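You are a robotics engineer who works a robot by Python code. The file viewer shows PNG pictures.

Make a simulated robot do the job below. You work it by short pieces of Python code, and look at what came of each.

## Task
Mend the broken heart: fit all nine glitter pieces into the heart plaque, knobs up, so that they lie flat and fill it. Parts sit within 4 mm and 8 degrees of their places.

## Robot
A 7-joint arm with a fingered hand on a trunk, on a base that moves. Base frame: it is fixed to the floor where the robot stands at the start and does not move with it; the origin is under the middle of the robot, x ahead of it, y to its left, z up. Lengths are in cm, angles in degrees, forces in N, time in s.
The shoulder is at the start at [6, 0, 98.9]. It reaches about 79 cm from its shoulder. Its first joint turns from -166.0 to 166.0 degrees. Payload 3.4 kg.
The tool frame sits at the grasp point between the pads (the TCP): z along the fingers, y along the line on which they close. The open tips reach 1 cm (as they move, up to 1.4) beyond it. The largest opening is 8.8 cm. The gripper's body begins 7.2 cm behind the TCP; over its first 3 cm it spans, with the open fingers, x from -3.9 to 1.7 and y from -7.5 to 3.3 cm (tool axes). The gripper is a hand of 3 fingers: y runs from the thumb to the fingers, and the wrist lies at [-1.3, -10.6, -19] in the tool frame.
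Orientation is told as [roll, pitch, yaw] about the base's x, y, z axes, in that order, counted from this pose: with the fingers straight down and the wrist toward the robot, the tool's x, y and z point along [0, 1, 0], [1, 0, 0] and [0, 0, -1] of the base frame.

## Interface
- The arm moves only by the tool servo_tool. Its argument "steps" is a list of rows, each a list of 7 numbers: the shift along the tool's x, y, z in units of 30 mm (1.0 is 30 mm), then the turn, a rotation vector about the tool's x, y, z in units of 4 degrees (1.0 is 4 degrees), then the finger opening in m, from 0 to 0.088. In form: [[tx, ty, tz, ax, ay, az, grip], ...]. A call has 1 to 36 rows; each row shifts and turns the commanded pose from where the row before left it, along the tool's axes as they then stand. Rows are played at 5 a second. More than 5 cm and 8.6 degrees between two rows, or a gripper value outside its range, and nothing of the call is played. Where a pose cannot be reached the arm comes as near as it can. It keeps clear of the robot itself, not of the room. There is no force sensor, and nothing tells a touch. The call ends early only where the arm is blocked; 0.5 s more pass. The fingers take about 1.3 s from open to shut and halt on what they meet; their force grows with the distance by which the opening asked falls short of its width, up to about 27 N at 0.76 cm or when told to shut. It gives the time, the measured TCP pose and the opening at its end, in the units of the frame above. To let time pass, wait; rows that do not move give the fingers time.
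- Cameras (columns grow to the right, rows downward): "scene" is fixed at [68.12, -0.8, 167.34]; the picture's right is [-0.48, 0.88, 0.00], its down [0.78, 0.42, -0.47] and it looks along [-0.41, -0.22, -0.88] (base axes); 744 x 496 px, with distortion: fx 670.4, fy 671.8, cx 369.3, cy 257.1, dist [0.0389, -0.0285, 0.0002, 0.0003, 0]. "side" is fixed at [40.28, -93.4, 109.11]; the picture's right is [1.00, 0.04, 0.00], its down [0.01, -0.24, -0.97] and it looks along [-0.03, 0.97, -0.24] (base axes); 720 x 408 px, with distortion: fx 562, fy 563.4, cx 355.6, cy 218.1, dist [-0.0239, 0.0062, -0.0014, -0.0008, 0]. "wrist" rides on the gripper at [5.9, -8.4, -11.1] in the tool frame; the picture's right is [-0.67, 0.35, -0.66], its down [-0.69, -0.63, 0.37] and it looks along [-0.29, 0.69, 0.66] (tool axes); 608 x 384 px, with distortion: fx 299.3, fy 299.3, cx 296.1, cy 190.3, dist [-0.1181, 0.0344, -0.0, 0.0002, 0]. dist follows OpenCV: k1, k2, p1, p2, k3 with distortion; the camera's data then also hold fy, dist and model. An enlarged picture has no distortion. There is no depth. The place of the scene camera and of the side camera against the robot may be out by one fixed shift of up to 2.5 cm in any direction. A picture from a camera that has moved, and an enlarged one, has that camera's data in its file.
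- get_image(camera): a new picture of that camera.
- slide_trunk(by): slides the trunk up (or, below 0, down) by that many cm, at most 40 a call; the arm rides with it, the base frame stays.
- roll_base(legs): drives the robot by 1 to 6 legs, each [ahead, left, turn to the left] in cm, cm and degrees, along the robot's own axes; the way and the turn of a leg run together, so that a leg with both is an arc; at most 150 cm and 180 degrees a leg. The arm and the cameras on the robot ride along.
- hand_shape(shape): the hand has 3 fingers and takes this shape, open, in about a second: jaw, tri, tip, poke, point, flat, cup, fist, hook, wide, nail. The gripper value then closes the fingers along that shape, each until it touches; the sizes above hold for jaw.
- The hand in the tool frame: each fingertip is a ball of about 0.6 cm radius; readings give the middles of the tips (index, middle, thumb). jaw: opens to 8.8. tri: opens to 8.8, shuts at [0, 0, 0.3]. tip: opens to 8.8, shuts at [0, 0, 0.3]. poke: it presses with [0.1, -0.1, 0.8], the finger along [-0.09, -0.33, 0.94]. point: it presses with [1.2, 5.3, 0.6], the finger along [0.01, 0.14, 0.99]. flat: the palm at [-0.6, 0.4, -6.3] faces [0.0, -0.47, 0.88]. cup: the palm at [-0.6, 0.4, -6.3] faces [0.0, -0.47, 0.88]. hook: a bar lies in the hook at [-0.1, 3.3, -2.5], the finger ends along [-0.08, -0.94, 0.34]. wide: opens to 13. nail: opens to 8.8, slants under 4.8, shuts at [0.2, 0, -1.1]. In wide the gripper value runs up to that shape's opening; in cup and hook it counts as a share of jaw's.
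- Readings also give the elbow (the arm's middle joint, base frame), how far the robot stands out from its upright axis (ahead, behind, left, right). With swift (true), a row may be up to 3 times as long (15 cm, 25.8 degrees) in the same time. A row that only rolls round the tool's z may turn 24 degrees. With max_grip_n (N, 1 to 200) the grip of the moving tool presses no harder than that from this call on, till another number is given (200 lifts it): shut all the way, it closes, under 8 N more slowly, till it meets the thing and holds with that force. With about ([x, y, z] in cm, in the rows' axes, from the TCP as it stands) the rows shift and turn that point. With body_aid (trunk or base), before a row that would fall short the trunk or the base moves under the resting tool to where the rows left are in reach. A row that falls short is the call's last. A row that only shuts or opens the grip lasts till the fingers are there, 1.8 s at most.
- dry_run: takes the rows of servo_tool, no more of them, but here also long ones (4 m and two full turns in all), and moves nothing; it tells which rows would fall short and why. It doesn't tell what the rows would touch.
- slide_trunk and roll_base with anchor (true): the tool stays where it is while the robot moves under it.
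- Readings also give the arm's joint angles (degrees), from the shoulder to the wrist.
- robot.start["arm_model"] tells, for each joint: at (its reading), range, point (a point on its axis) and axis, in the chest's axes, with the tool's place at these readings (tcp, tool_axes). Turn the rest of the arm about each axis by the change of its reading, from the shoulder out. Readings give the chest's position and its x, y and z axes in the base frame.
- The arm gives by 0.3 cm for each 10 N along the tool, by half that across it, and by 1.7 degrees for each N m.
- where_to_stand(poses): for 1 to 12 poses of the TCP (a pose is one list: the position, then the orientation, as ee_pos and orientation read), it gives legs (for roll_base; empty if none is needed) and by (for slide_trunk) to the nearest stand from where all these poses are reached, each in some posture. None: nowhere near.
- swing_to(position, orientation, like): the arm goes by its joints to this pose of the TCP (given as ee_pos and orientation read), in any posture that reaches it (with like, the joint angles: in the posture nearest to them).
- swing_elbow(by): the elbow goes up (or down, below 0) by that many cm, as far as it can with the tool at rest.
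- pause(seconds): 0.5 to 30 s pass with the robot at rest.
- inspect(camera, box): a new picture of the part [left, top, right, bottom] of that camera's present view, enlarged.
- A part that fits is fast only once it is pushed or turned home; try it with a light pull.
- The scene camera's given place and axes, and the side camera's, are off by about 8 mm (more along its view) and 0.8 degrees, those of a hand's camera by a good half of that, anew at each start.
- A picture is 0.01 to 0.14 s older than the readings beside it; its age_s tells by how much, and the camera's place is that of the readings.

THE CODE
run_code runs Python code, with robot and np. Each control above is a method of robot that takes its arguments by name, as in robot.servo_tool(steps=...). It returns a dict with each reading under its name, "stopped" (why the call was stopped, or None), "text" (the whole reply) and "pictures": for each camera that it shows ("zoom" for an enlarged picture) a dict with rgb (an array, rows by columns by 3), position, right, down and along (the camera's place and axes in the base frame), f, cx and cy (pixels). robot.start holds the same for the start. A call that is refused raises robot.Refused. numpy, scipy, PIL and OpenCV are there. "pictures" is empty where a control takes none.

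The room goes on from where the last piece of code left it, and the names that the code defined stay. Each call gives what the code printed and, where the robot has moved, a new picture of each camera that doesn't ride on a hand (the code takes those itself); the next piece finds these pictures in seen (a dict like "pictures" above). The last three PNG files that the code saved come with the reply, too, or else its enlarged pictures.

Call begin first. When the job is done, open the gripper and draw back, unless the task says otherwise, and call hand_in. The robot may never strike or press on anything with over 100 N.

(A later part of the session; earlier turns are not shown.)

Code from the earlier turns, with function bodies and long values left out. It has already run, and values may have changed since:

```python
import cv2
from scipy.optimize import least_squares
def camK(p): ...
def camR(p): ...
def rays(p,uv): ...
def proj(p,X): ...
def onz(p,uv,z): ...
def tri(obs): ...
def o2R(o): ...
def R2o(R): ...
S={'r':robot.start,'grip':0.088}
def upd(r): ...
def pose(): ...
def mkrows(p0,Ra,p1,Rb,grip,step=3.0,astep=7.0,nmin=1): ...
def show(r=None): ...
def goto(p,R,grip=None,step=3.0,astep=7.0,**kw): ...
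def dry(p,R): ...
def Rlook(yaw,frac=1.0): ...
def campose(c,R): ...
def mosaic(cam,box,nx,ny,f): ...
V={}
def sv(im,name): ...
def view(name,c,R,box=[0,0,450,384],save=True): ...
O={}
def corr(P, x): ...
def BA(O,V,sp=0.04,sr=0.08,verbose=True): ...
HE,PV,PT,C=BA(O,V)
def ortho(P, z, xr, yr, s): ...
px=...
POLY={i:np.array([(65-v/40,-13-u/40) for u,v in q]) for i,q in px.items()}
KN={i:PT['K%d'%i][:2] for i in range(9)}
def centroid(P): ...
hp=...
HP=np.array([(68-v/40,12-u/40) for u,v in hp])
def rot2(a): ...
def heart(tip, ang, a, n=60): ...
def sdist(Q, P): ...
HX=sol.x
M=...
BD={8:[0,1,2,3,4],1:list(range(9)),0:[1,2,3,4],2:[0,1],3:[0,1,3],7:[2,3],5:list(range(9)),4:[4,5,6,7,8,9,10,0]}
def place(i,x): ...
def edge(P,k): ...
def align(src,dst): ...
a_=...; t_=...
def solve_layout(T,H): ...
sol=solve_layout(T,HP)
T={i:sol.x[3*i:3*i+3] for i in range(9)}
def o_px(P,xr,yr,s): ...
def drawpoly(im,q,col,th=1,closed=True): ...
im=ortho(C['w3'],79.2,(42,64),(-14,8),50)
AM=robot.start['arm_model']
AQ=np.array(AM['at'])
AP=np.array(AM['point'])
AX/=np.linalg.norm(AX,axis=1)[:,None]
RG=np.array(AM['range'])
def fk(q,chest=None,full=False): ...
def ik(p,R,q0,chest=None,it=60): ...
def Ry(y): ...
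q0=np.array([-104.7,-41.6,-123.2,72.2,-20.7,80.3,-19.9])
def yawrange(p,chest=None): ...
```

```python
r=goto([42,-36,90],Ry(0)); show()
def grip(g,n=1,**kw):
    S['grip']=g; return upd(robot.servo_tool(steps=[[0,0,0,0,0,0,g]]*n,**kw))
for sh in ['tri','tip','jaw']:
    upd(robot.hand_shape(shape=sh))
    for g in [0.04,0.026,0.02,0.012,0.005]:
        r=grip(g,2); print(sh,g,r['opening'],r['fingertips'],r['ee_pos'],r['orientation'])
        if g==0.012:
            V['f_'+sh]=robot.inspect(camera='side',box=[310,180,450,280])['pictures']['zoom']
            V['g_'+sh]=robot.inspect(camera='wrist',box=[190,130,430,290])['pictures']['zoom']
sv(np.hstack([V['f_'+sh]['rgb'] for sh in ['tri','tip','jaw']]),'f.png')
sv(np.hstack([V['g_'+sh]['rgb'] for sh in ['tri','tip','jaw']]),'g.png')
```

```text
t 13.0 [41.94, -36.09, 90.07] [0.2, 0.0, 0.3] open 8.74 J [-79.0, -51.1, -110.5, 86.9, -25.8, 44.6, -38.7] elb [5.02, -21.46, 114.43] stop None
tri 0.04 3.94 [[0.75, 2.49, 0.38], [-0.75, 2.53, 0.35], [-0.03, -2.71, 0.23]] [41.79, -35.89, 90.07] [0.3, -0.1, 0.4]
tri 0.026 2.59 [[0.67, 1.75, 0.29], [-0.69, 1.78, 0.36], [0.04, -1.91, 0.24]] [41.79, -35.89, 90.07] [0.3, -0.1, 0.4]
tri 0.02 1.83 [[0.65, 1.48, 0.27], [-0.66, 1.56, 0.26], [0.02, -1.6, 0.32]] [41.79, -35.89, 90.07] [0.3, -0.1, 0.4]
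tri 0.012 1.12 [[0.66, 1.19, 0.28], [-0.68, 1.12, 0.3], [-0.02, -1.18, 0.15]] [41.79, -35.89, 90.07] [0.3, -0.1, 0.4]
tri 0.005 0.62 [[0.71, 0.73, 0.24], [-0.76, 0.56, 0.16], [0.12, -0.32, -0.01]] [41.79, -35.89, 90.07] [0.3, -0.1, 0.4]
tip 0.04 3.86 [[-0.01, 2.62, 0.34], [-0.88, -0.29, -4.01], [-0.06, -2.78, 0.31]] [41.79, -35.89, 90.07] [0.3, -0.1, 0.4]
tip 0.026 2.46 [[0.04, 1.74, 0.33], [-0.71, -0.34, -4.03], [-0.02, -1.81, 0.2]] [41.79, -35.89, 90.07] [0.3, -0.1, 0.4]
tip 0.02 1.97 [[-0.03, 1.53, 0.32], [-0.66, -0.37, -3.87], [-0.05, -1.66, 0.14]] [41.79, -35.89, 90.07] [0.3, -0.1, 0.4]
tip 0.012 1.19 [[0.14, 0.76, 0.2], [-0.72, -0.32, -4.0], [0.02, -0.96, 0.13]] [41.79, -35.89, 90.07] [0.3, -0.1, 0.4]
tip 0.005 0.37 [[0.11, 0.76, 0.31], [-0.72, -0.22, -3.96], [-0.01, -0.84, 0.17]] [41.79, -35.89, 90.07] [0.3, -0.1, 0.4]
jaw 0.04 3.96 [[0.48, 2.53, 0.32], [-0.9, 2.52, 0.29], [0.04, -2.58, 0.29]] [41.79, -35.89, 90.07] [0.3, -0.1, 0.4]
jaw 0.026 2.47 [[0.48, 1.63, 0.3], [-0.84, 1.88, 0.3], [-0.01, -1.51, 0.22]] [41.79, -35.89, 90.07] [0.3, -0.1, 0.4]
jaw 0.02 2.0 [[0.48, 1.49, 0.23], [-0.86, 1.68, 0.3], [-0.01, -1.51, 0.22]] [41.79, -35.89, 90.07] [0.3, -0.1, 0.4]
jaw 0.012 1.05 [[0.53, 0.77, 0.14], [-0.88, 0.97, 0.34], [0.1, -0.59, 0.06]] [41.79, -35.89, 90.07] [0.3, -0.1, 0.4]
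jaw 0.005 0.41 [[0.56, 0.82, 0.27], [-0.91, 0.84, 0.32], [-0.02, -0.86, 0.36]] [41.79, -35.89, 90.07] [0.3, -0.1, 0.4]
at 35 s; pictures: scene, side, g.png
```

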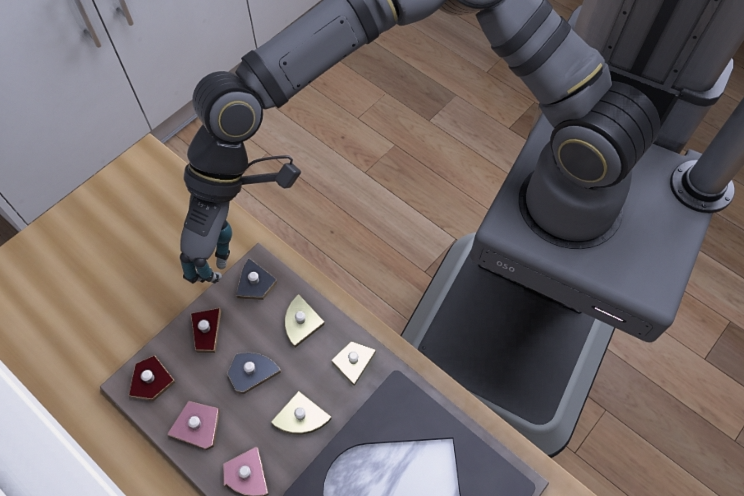

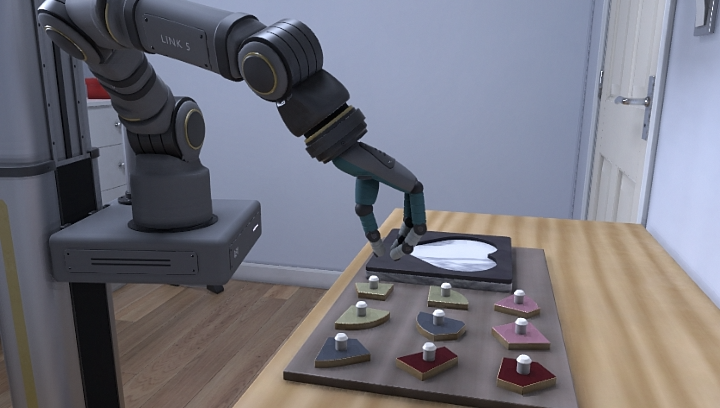

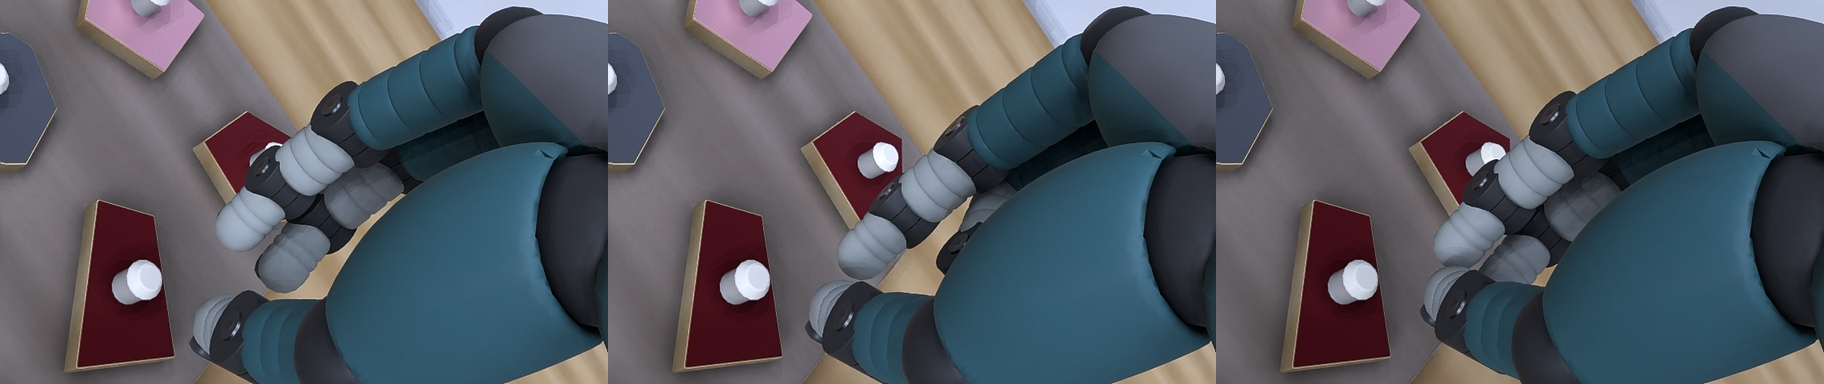

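View /workdir/runs/start0/f.png

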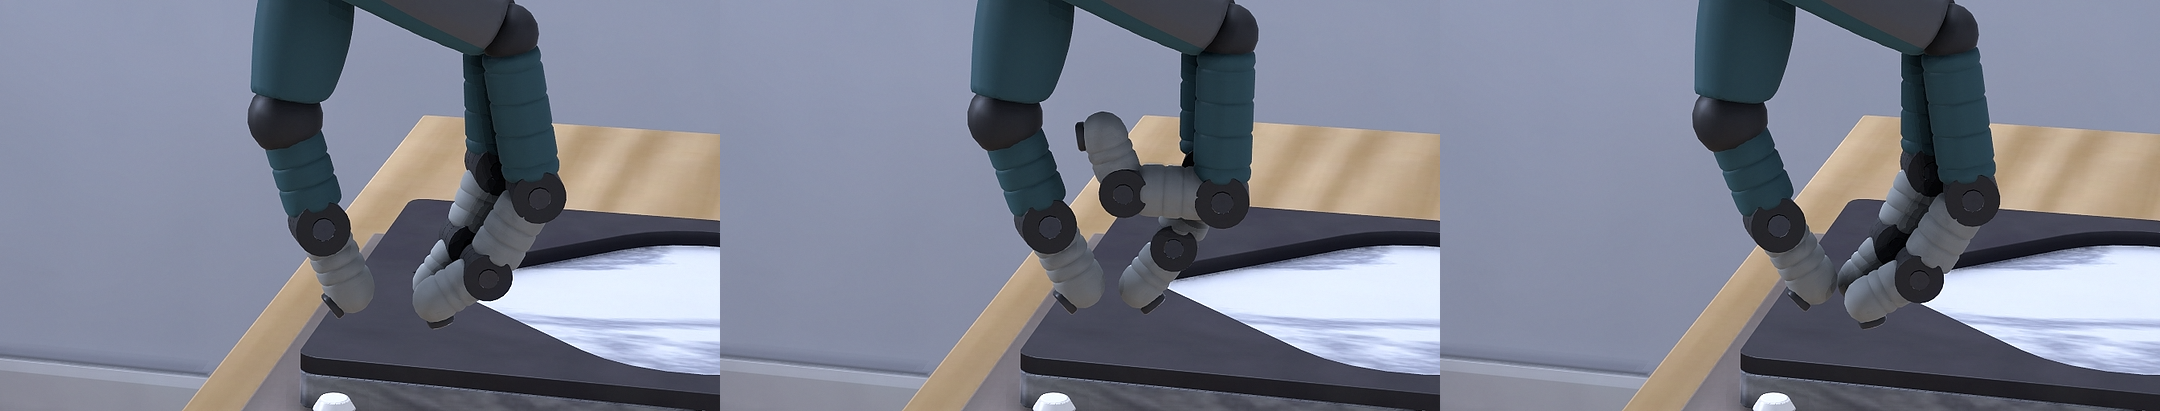

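```python
upd(robot.hand_shape(shape='tri'))
r=grip(0.024,1); print(r['t'],r['opening'],r['fingertips'])
for k in range(5):
    r=upd(robot.pause(seconds=0.5)); print(r['t'],r['opening'],r['fingertips'],r['ee_pos'],r['orientation'])
r=grip(0.012,1); print(r['t'],r['opening'],r['fingertips'])
for k in range(5):
    r=upd(robot.pause(seconds=0.5)); print(r['t'],r['opening'],r['fingertips'],r['ee_pos'],r['orientation'])
r=grip(0.024,1); r=upd(robot.pause(seconds=1));print(r['t'],r['opening'],r['fingertips'])
Z=robot.inspect(camera='side',box=[340,200,460,280])['pictures']['zoom']; sv(Z['rgb'],'f.png')
```

```text
38.2 2.22 [[0.7, 1.78, 0.37], [-0.75, 1.77, 0.45], [-0.03, -1.76, 0.27]]
38.7 2.24 [[0.7, 1.78, 0.37], [-0.75, 1.77, 0.45], [0.0, -1.9, 0.36]] [41.79, -35.89, 90.07] [0.3, -0.1, 0.4]
39.2 2.24 [[0.7, 1.78, 0.37], [-0.75, 1.77, 0.45], [0.0, -1.9, 0.36]] [41.79, -35.89, 90.07] [0.3, -0.1, 0.4]
39.8 2.24 [[0.7, 1.78, 0.37], [-0.75, 1.77, 0.45], [0.0, -1.9, 0.36]] [41.79, -35.89, 90.07] [0.3, -0.1, 0.4]
40.3 2.24 [[0.7, 1.78, 0.37], [-0.75, 1.77, 0.45], [0.0, -1.9, 0.36]] [41.79, -35.89, 90.07] [0.3, -0.1, 0.4]
40.8 2.24 [[0.7, 1.78, 0.37], [-0.75, 1.77, 0.45], [0.0, -1.9, 0.36]] [41.79, -35.89, 90.07] [0.3, -0.1, 0.4]
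41.8 1.11 [[0.56, 0.6, 0.22], [-0.83, 0.67, 0.09], [0.09, 0.03, -0.17]]
42.3 1.08 [[0.7, 1.21, 0.31], [-0.81, 1.22, 0.33], [-0.02, -1.28, 0.26]] [41.79, -35.89, 90.07] [0.3, -0.1, 0.4]
42.8 1.08 [[0.7, 1.21, 0.31], [-0.81, 1.22, 0.33], [-0.02, -1.28, 0.26]] [41.79, -35.89, 90.07] [0.3, -0.1, 0.4]
43.3 1.08 [[0.7, 1.21, 0.31], [-0.81, 1.22, 0.33], [-0.02, -1.28, 0.26]] [41.79, -35.89, 90.07] [0.3, -0.1, 0.4]
43.8 1.08 [[0.7, 1.21, 0.31], [-0.81, 1.22, 0.33], [-0.02, -1.28, 0.26]] [41.79, -35.89, 90.07] [0.3, -0.1, 0.4]
44.3 1.08 [[0.7, 1.21, 0.31], [-0.81, 1.22, 0.33], [-0.02, -1.28, 0.26]] [41.79, -35.89, 90.07] [0.3, -0.1, 0.4]
46.1 2.23 [[0.71, 1.85, 0.33], [-0.73, 1.86, 0.31], [-0.04, -1.82, 0.23]]
at 46 s; pictures: scene, side, f.png
```

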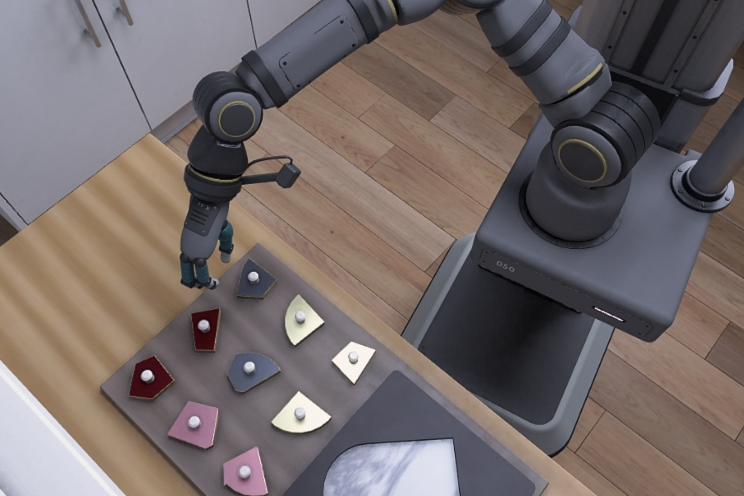

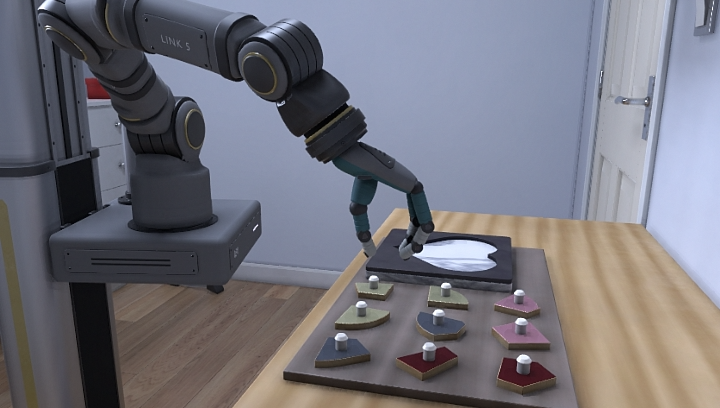

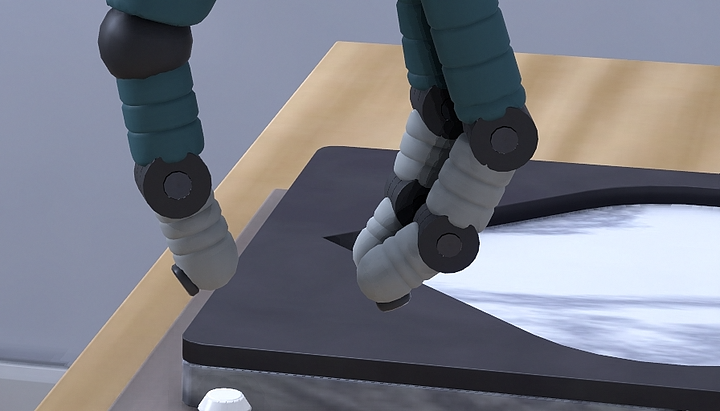

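```python
def viewp(name,p,R,box=[0,0,420,384],f=900,save=True):
    d=dry(p,R)
    if 'every row' not in d['text']: print(name,d['text']); return
    r=goto(p,R); upd(robot.pause(seconds=0.5)); show()
    V[name]=mosaic('wrist',box,3,3,f)
    if save: sv(cv2.resize(V[name]['rgb'],None,fx=0.5,fy=0.5,interpolation=cv2.INTER_AREA),name+'.png')
viewp('w6',(49,-32,88),Ry(0))
V['s6']=mosaic('scene',[90,230,570,496],4,3,2400)
viewp('w7',(44,-30,88),Ry(-95))
viewp('w8',(50,-3,87),Ry(-80))
```

```text
t 47.8 [49.1, -32.3, 88.06] [-0.1, -0.1, -0.2] open 2.23 J [-93.9, -52.3, -117.0, 83.2, -29.7, 39.1, -28.7] elb [10.67, -21.35, 113.57] stop None
t 51.8 [44.16, -29.81, 88.18] [-0.4, -0.3, -95.0] open 2.23 J [-113.8, -36.0, -128.6, 96.5, -71.6, 68.7, 106.6] elb [15.32, -14.46, 118.69] stop None
t 55.6 [50.02, -2.93, 86.8] [0.4, 0.1, -80.1] open 2.23 J [-142.6, -41.7, -118.1, 100.0, -73.2, 84.1, 127.2] elb [22.68, -8.94, 117.04] stop None
at 56 s; pictures: scene, side, w6.png, w7.png, w8.png
```

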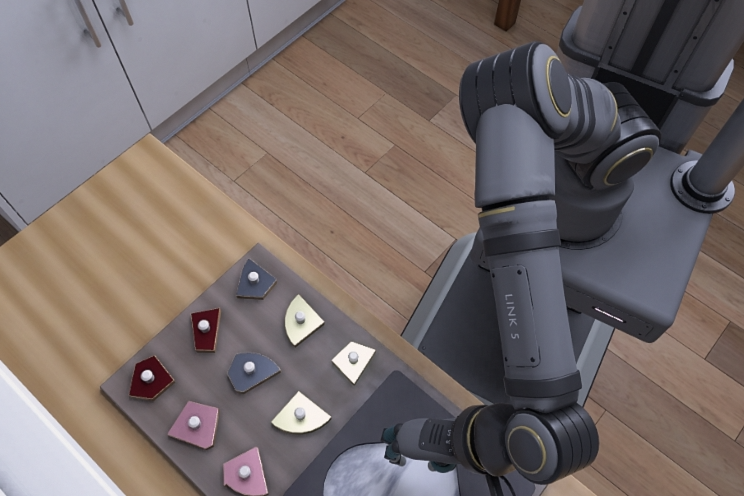

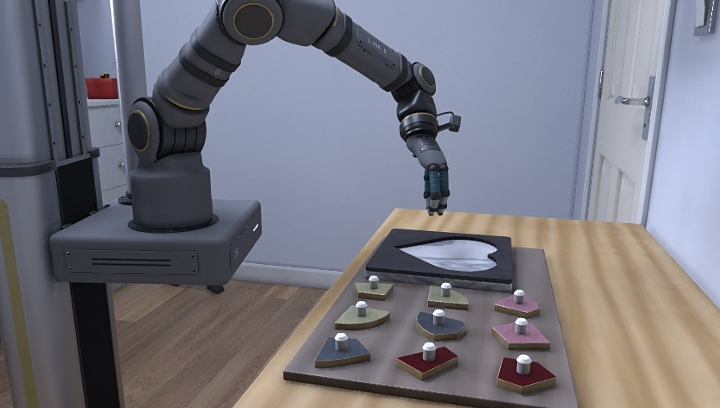

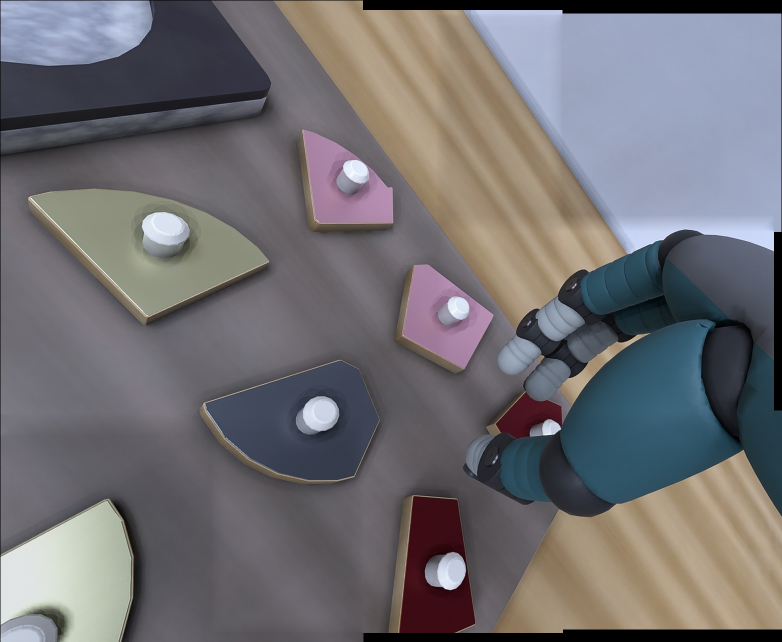

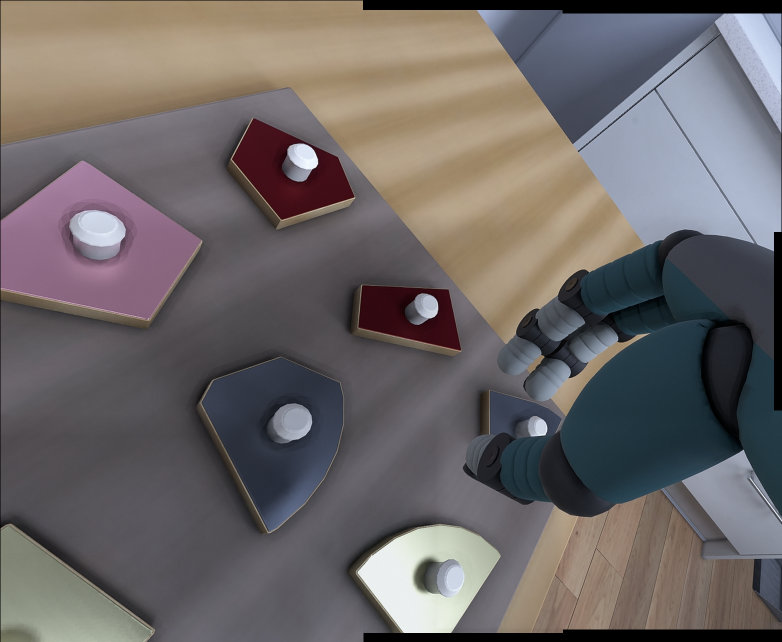

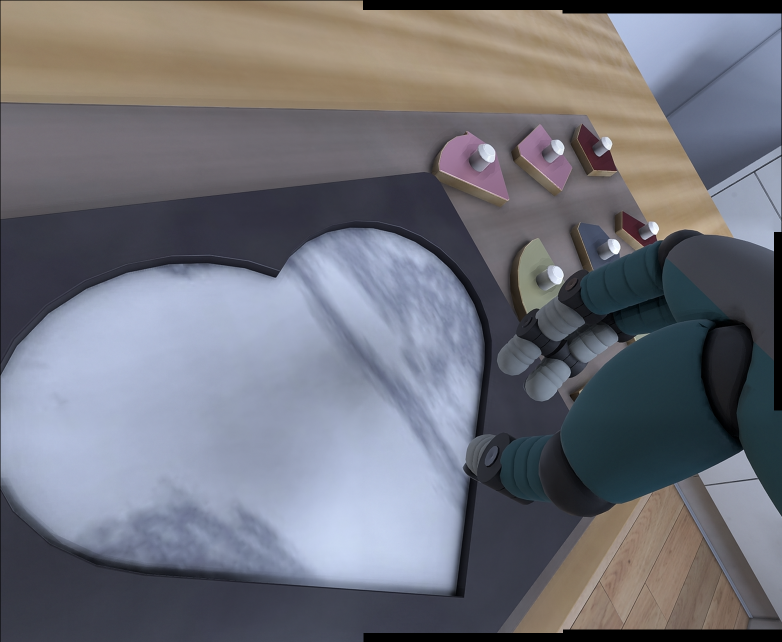

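```python
viewp('w9',(52,-7,87),Ry(0))
viewp('w10',(55,-2,87),Ry(70))
viewp('w11',(52,-22,88),Ry(55))
```

```text
t 59.5 [52.05, -7.01, 87.27] [0.0, 0.1, -0.3] open 2.23 J [-102.6, -48.2, -98.9, 113.7, -78.3, 36.9, 42.2] elb [13.5, -18.64, 115.89] stop None
t 62.8 [54.93, -2.05, 86.89] [-0.1, 0.0, 70.1] open 2.23 J [-122.0, -71.2, -97.8, 78.6, -38.9, 65.0, -59.5] elb [21.87, -19.1, 106.74] stop None
t 65.1 [51.95, -21.88, 88.02] [0.1, -0.2, 55.1] open 2.23 J [-108.6, -71.7, -101.2, 63.1, -34.0, 74.5, -70.7] elb [17.39, -22.77, 106.32] stop None
at 65 s; pictures: scene, side, w9.png, w10.png, w11.png
```

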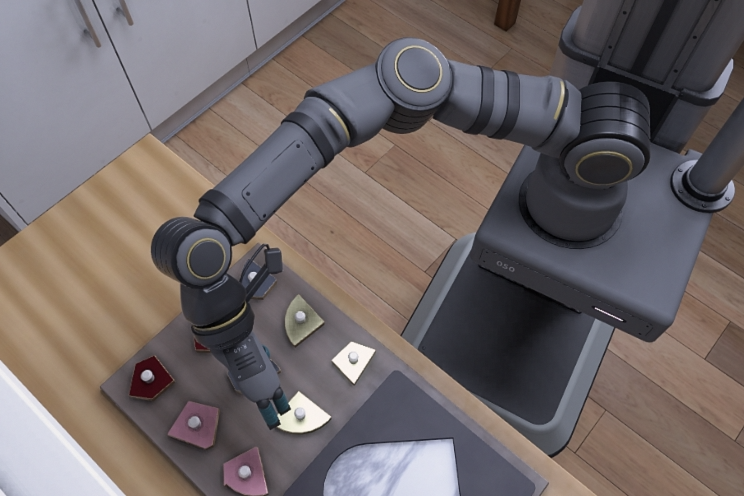

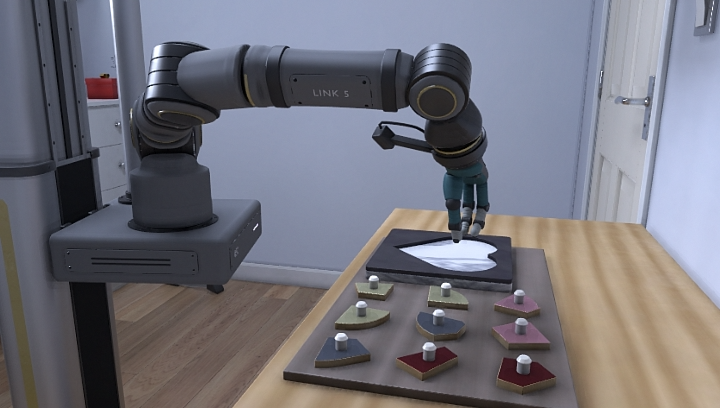

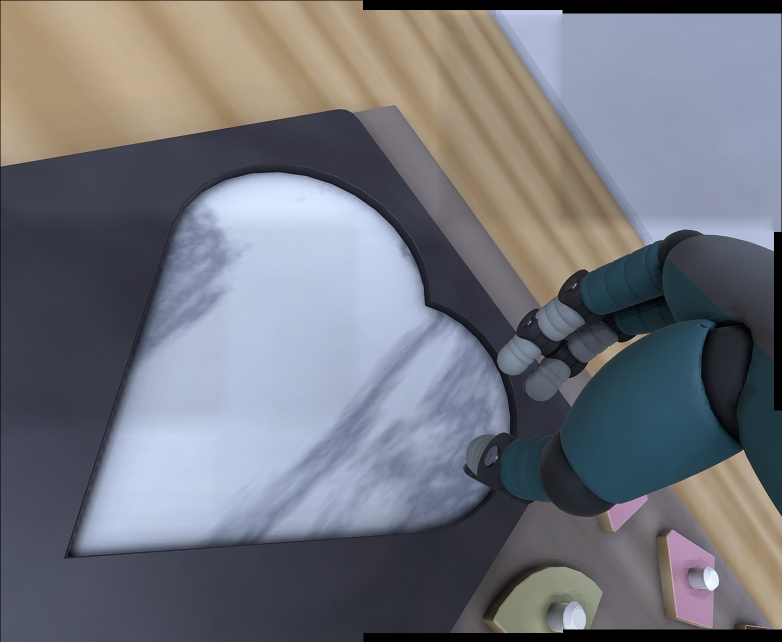

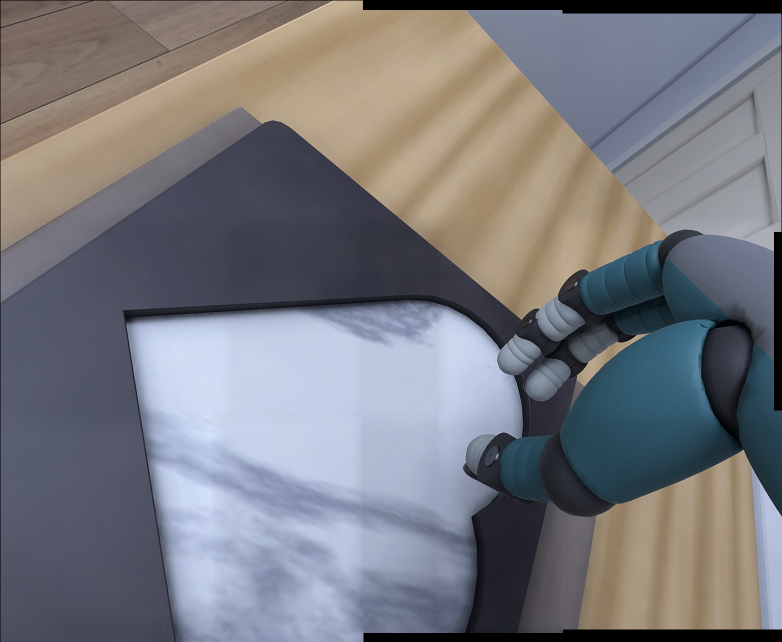

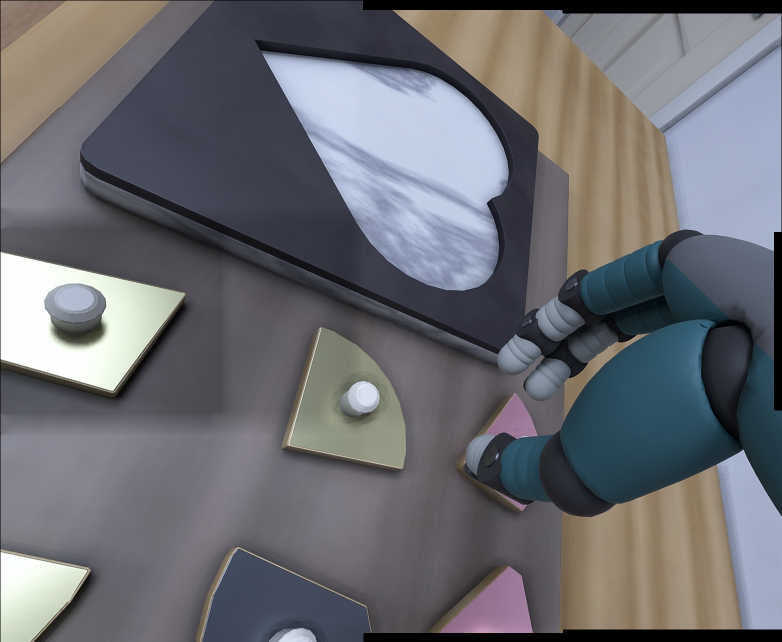

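```python
def up2(d): return {k:(u*2+.5,v*2+.5) for k,(u,v) in d.items()}
O['w6']=up2({'5a':(146,318),'5b':(29,198),'5c':(268,261),'8b':(303,130),'8e':(393,222),'8d':(392,188),'4b':(204,405),'4c':(341,360),'4d':(358,368),'4e':(380,420),'4a':(355,476),'7c':(414,265),'7d':(428,264),'7e':(493,315),'7a':(462,368),'7b':(402,335),'3c':(412,496),'3d':(457,498),'3a':(475,624),'K5':(166,225),'K8':(356,170),'K7':(459,307),'K4':(323,412),'K3':(453,571),'1c':(108,500)})
O['w7']=up2({'7e':(83,161),'7a':(201,240),'7b':(147,320),'6d':(254,119),'6c':(231,159),'6b':(280,221),'6a':(354,197),'6e':(338,157),'3d':(360,286),'3c':(357,333),'3b':(461,350),'3a':(448,290),'4b':(268,531),'4c':(200,403),'4d':(212,380),'4e':(280,357),'4a':(340,382),'1c':(356,571),'1a':(500,553),'5c':(8,525),'K7':(97,223),'K6':(303,152),'K3':(427,302),'K4':(294,422),'K1':(452,578)})
O['w7']['4e'],O['w7']['4a']=O['w7']['4e'],O['w7']['4a']
O['w8']=up2({'Ht':(464,597),'Hn':(277,271),'K8':(487,151),'K7':(557,146),'K6':(605,143),'K5':(554,274),'K4':(613,246),'K3':(652,228)})
O['w9']=up2({'Ht':(65,558),'Hn':(428,303),'K7':(708,579),'K5':(572,616)})
O['w10']=up2({'Ht':(123,310),'Hn':(477,517)})
O['w11']=up2({'Ht':(254,40),'Hn':(493,198),'5b':(321,328),'5a':(287,445),'5c':(402,467),'K5':(366,397),'K2':(75,296),'2c':(184,294),'2d':(114,391),'1c':(89,569),'4b':(238,549),'4c':(367,607)})
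O['d1']={'Ht':(570,154),'Hn':(976,188),'0a':(237,642),'0d':(474,613),'0c':(416,550),'3b':(585,634),'3a':(697,697),'3d':(849,625),'3c':(793,584),'6b':(1044,631),'6a':(1018,720),'6e':(1130,757),'6d':(1273,716),'6c':(1193,653),'7b':(996,503),'7a':(1067,569),'7e':(1246,568),'4b':(686,434),'4a':(748,532),'4e':(846,526),'4d':(881,490),'4c':(869,475),'1a':(323,482),'1c':(557,433),'1b':(394,406),'2b':(410,310),'2a':(423,349),'2d':(537,362),'2c':(573,315),'5b':(731,323),'5a':(721,386),'5c':(892,401),'8e':(1147,437),
'K0':(349,529),'K1':(435,393),'K2':(488,284),'K3':(726,570),'K4':(767,428),'K5':(798,314),'K6':(1134,625),'K7':(1122,466),'K8':(1113,345)}
HE,PV,PT,C=BA(O,V)
print({k:v.round(2).tolist() for k,v in PT.items() if k[0] in 'HK' or k[1]=='a'})
```

```text
he [-0.04  -0.278  0.051 -0.36   0.021  0.293] sd [0.049 0.039 0.053 0.06  0.065 0.062]
s1 [ 1.06   0.036  1.696  0.474 -0.015 -0.149] rms 0.72 []
w1 [ 0.024 -0.033  0.088  0.04   0.074 -0.04 ] rms 0.8 []
w2 [-0.043  0.01  -0.011 -0.016 -0.108  0.068] rms 0.88 []
w3 [-0.024 -0.068 -0.057  0.202 -0.058  0.062] rms 1.05 []
w4 [ 0.018 -0.014  0.035 -0.152  0.01   0.072] rms 1.65 [('2d', array([-8.2, -3.6])), ('2a', array([-5.3,  0.9])), ('6d', array([-0.8,  2.9])), ('K1', array([-2.3, -3.5]))]
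w5 [-0.011  0.033 -0.053 -0.059 -0.013  0.017] rms 1.37 [('3c', array([-3.1,  0.4])), ('7a', array([ 3.3, -0.6])), ('K7', array([ 3.2, -1.3]))]
w6 [-0.032  0.009  0.104 -0.07  -0.032  0.001] rms 1.14 [('K8', array([ 1.9, -2.7])), ('K7', array([ 2.5, -3.2]))]
w7 [ 0.012 -0.034 -0.021 -0.014 -0.039  0.029] rms 2.06 [('3c', array([ 0.1, -9.8])), ('K7', array([1.4, 3.5])), ('K3', array([2.7, 4.9]))]
w8 [ 0.029  0.027 -0.011  0.084  0.344 -0.001] rms 0.94 []
w9 [ 0.206  0.022 -0.134 -0.037  0.154 -0.111] rms 1.43 [('K5', array([0.6, 3.1]))]
w10 [-0.018  0.022 -0.007  0.031 -0.041 -0.121] rms 0.9 []
w11 [-0.038  0.007  0.072  0.017 -0.073  0.004] rms 1.73 [('Hn', array([-3.1,  1.8])), ('K5', array([ 0.8, -6. ]))]
d1 [-0.261  1.206  1.113 -0.268  0.397 -0.292] rms 1.24 [('K0', array([-0.5,  3.6])), ('K1', array([0.7, 3. ])), ('K3', array([-0.5,  4.7])), ('K4', array([-0.6,  3.3])), ('K5', array([0.4, 3.1]))]
{'0a': [34.18, -38.38, 78.02], '1a': [35.74, -28.88, 78.03], '2a': [38.37, -18.69, 78.02], '3a': [45.5, -40.64, 78.05], '4a': [47.64, -31.73, 78.05], '5a': [47.86, -21.37, 78.01], '6a': [53.0, -41.32, 78.02], '7a': [55.98, -33.47, 78.02], 'Hn': [59.29, -4.1, 79.18], 'Ht': [43.77, -0.6, 79.27], 'K0': [36.84, -35.63, 79.7], 'K1': [38.92, -26.47, 79.66], 'K2': [40.46, -17.02, 79.7], 'K3': [46.41, -37.47, 79.65], 'K4': [48.43, -28.58, 79.66], 'K5': [50.5, -19.38, 79.63], 'K6': [55.95, -39.85, 79.69], 'K7': [57.97, -30.74, 79.68], 'K8': [60.0, -21.59, 79.67]}
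at 65 s; pictures: none, as the robot has not moved
```

```python
def crop(v,u0,v0,w_=160,h=120,s=4): return cv2.resize(V[v]['rgb'][v0:v0+h,u0:u0+w_],None,fx=s,fy=s,interpolation=cv2.INTER_CUBIC)
im=np.vstack([np.hstack([crop('w6',380,750,120,90),crop('w6',40,360,120,90),crop('w7',330,440,120,90)]),np.hstack([crop('w7',490,390,120,90),crop('w8',860,1130,120,90),crop('w8',490,500,120,90)])])
sv(im,'c.png')
ims=[ortho(C[v],78.62,(42,64),(-14,8),60) for v in ['w2','w3']]
sv(ims[1],'o2.png')
```

```text
at 65 s; pictures: c.png, o2.png
```

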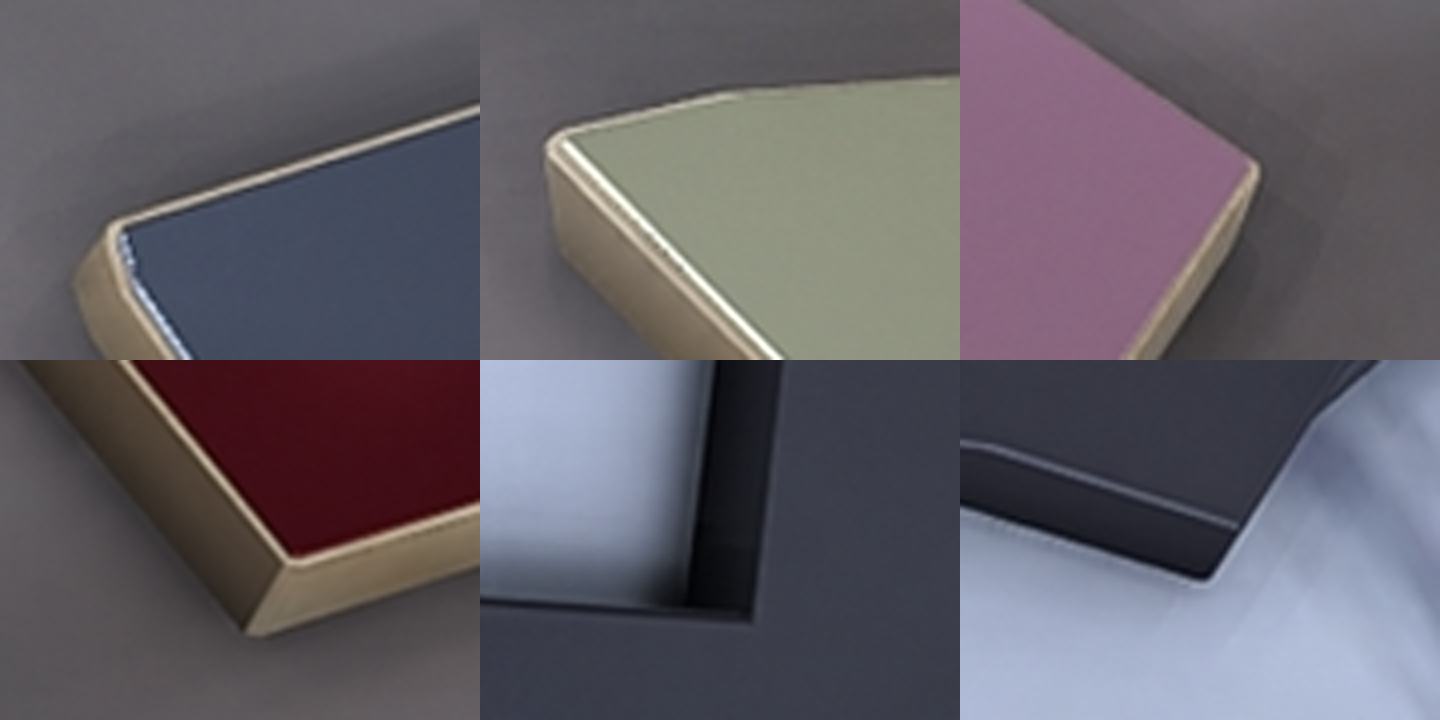

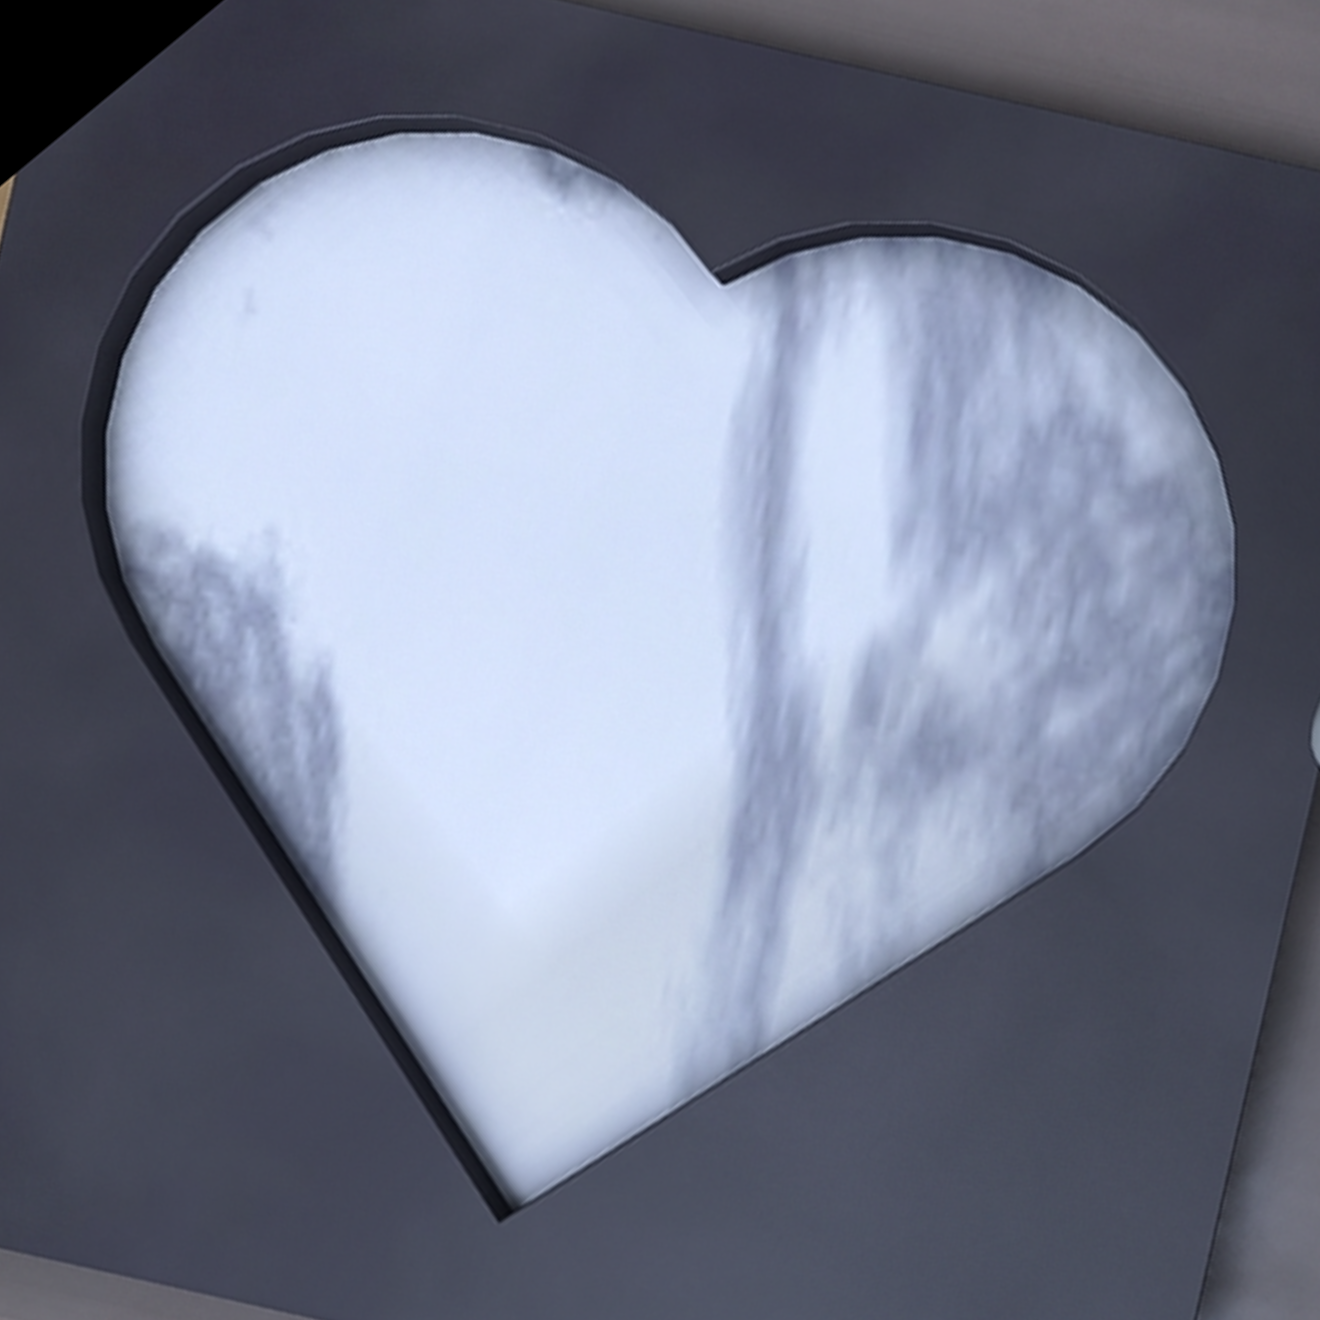

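```python
from scipy.ndimage import gaussian_filter1d, map_coordinates
def normc(P,uv): return (np.asarray(uv,float)-[P['cx'],P['cy']])/P['f']
MASK_JAW=normc(V['w1'],[(940,545),(965,515),(1000,490),(1060,460),(1170,420),(1220,400),(2000,400),(2000,1200),(1500,1200),(1330,870),(1310,810),(1090,920),(1020,950),(900,1030),(850,1020),(780,1070),(725,1050),(730,980),(790,930),(830,870),(860,870),(940,815),(980,770),(1010,690),(1100,610),(1060,600),(1010,620),(980,600),(945,570)])
MASK_TRI=normc(V['w6'],2*np.array([(493,360),(505,340),(525,305),(570,268),(660,235),(690,225),(1100,235),(1100,700),(800,570),(740,458),(620,505),(585,522),(520,508),(460,475),(465,440),(495,428),(555,430),(570,400),(540,405),(520,390),(500,378)]))
for v in V:
    if v in('w1','w2','w3','w4','w5'): V[v]['mask']=MASK_JAW
    elif v[0]=='w': V[v]['mask']=MASK_TRI
def offs(P,d):
    # offset polygon outward by d (mitre)
    sg=np.sign(centroid(P)[1]); e=np.roll(P,-1,0)-P; e/=np.linalg.norm(e,axis=1)[:,None]
    n=np.c_[e[:,1],-e[:,0]]*sg; m=np.roll(n,1,0)
    return P+d*(n+m)/(1+(n*m).sum(1))[:,None]
def normals(P):
    sg=np.sign(centroid(P)[1]); e=np.roll(P,-1,0)-P; e/=np.linalg.norm(e,axis=1)[:,None]; return np.c_[e[:,1],-e[:,0]]*sg
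def samples(P,ds,margin=0.15):
    L=np.linalg.norm(np.roll(P,-1,0)-P,axis=1); k=[];t=[]
    for i,l in enumerate(L):
        if l<0.2: continue
        m=min(margin,l*0.4); n=max(1,int((l-2*m)/ds)); tt=(m+(np.arange(n)+.5)*(l-2*m)/n)/l; k+=[i]*n;t+=list(tt)
    return np.array(k),np.array(t)
def at(P,k,t): return P[k]*(1-t[:,None])+P[(k+1)%len(P)]*t[:,None]
def z3(P,z): return np.c_[P,np.full(len(P),z)]
def fproj(P,X):
    c=(X-P['position'])@np.array([P['right'],P['down'],P['along']]).T
    return c[:,:2]/c[:,2:]*P['f']+[P['cx'],P['cy']]
def knob_hides(P,X,knobs):
    hid=np.zeros(len(X),bool); d=P['position']-X
    for (kx,ky,z0) in knobs:
        for h in (0.3,0.7,1.15,1.6):
            t=(z0+h-X[:,2])/d[:,2]; q=X[:,:2]+d[:,:2]*t[:,None]
            hid|=(t>0)&(np.hypot(q[:,0]-kx,q[:,1]-ky)<0.85)
    return hid
def detect(P,X,Tn,Nn,mode,w,thr=4.0):
    # X points, Tn tangents, Nn outward normals (3D); returns ok, uv, image normal, strength
    q=fproj(P,X); tq=fproj(P,X+0.01*Tn)-q; tq/=np.linalg.norm(tq,axis=1)[:,None]
    n=np.c_[tq[:,1],-tq[:,0]]; n*=np.sign(((fproj(P,X+0.01*Nn)-q)*n).sum(1))[:,None]
    h,w_=P['rgb'].shape[:2]; m=w+8
    ok=(q[:,0]>m)&(q[:,0]<w_-m)&(q[:,1]>m)&(q[:,1]<h-m)&(((X-P['position'])@P['along'])>1)
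    if 'mask' in P: ok&=sdist(normc(P,q),P['mask'])<-0.004
    s=np.arange(-w-4,w+4.01,0.5); tt=np.arange(-3,3.1,1.5)
    G=q[:,None,None]+n[:,None,None]*s[None,:,None,None]+tq[:,None,None]*tt[None,None,:,None]
    G=np.nan_to_num(G).clip(-10,5000).astype(np.float32)
    pr=cv2.remap(P['rgb'].astype(np.float32),G[...,0].reshape(len(q),-1),G[...,1].reshape(len(q),-1),cv2.INTER_LINEAR).reshape(len(q),len(s),len(tt),3)
    ok&=(pr.sum(3).min((1,2))>1.5); pr=pr.mean(2)
    dg=gaussian_filter1d(pr,1.4,axis=1,order=1)*2
    if mode=='drop': g=-dg.mean(2)
    elif mode=='rise': g=dg.mean(2)
    elif mode=='any': g=np.linalg.norm(dg,axis=2)/3**.5
    elif mode=='inlay':
        g=np.linalg.norm(dg,axis=2)/3**.5
    g[:,:7]=0; g[:,-7:]=0
    if mode=='inlay':
        pk=(g>=np.roll(g,1,1))&(g>np.roll(g,-1,1))&(g>np.maximum(thr,0.35*g.max(1))[:,None]); j=pk.argmax(1); ok&=pk.any(1)
    else: j=g.argmax(1)
    j=j.clip(1,len(s)-2); I=np.arange(len(q)); a,b,c=g[I,j-1],g[I,j],g[I,j+1]
    ok&=(b>thr)&(j>7)&(j<len(s)-8)
    so=s[j]+0.5*np.clip((a-c)/(2*(a-2*b+c)-1e-9),-1,1)
    return ok,q+n*so[:,None],n,b
GOLD=(1,2,5); RIM=0.045
def heartpoly(h):
    return offs(heart(h[:2],h[2],h[3],15),h[4])
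def rectpoly(r): return np.array([[-1,-1],[1,-1],[1,1],[-1,1]])*r[3:5]/2@rot2(r[2]).T+r[:2]
# model
Mo=dict(h=np.array([43.95,-0.64,-12.67,11.05,0.08]),zr=79.22,zf=78.62,zt=78.04,zb=77.2)
oc=np.array([(68-v/40,12-u/40) for u,v in [(44,956),(927,1156),(1122,300)]]); print(oc)
e1=oc[1]-oc[0]; e2=oc[2]-oc[1]
Mo['r']=np.r_[(oc[0]+oc[2])/2,-12.67,np.linalg.norm(e2),np.linalg.norm(e1)]; print(Mo['r'])
# re-project the hand-picked piece outlines with the new scene camera
Cold=corr(V['s1'],np.array([1.125,0.195,1.967,0.581,-0.08,-0.166]))
Mo['P']={i:offs(onz(C['s1'],proj(Cold,z3(POLY[i],78.2)),78.04)[:,:2],-0.02) for i in range(9)}
def overlay(P,Mo,extra=None):
    im=P['rgb'].copy()
    for i,Q in Mo['P'].items(): drawpoly(im,fproj(P,z3(Q,Mo['zt'])),(0,255,0))
    Hh=heartpoly(Mo['h']); drawpoly(im,fproj(P,z3(Hh,Mo['zr'])),(255,255,0)); drawpoly(im,fproj(P,z3(Hh,Mo['zf'])),(255,0,0)); drawpoly(im,fproj(P,z3(rectpoly(Mo['r']),Mo['zr'])),(0,255,255))
    return im
sv(overlay(C['w3'],Mo)[:800,250:1250],'c.png'); sv(overlay(C['w6'],Mo),'c2.png')
```

```text
[[ 44.1    10.9  ]
 [ 39.1   -11.175]
 [ 60.5   -16.05 ]]
[ 52.3    -2.575 -12.67   21.948  22.634]
at 65 s; pictures: c.png, c2.png
```

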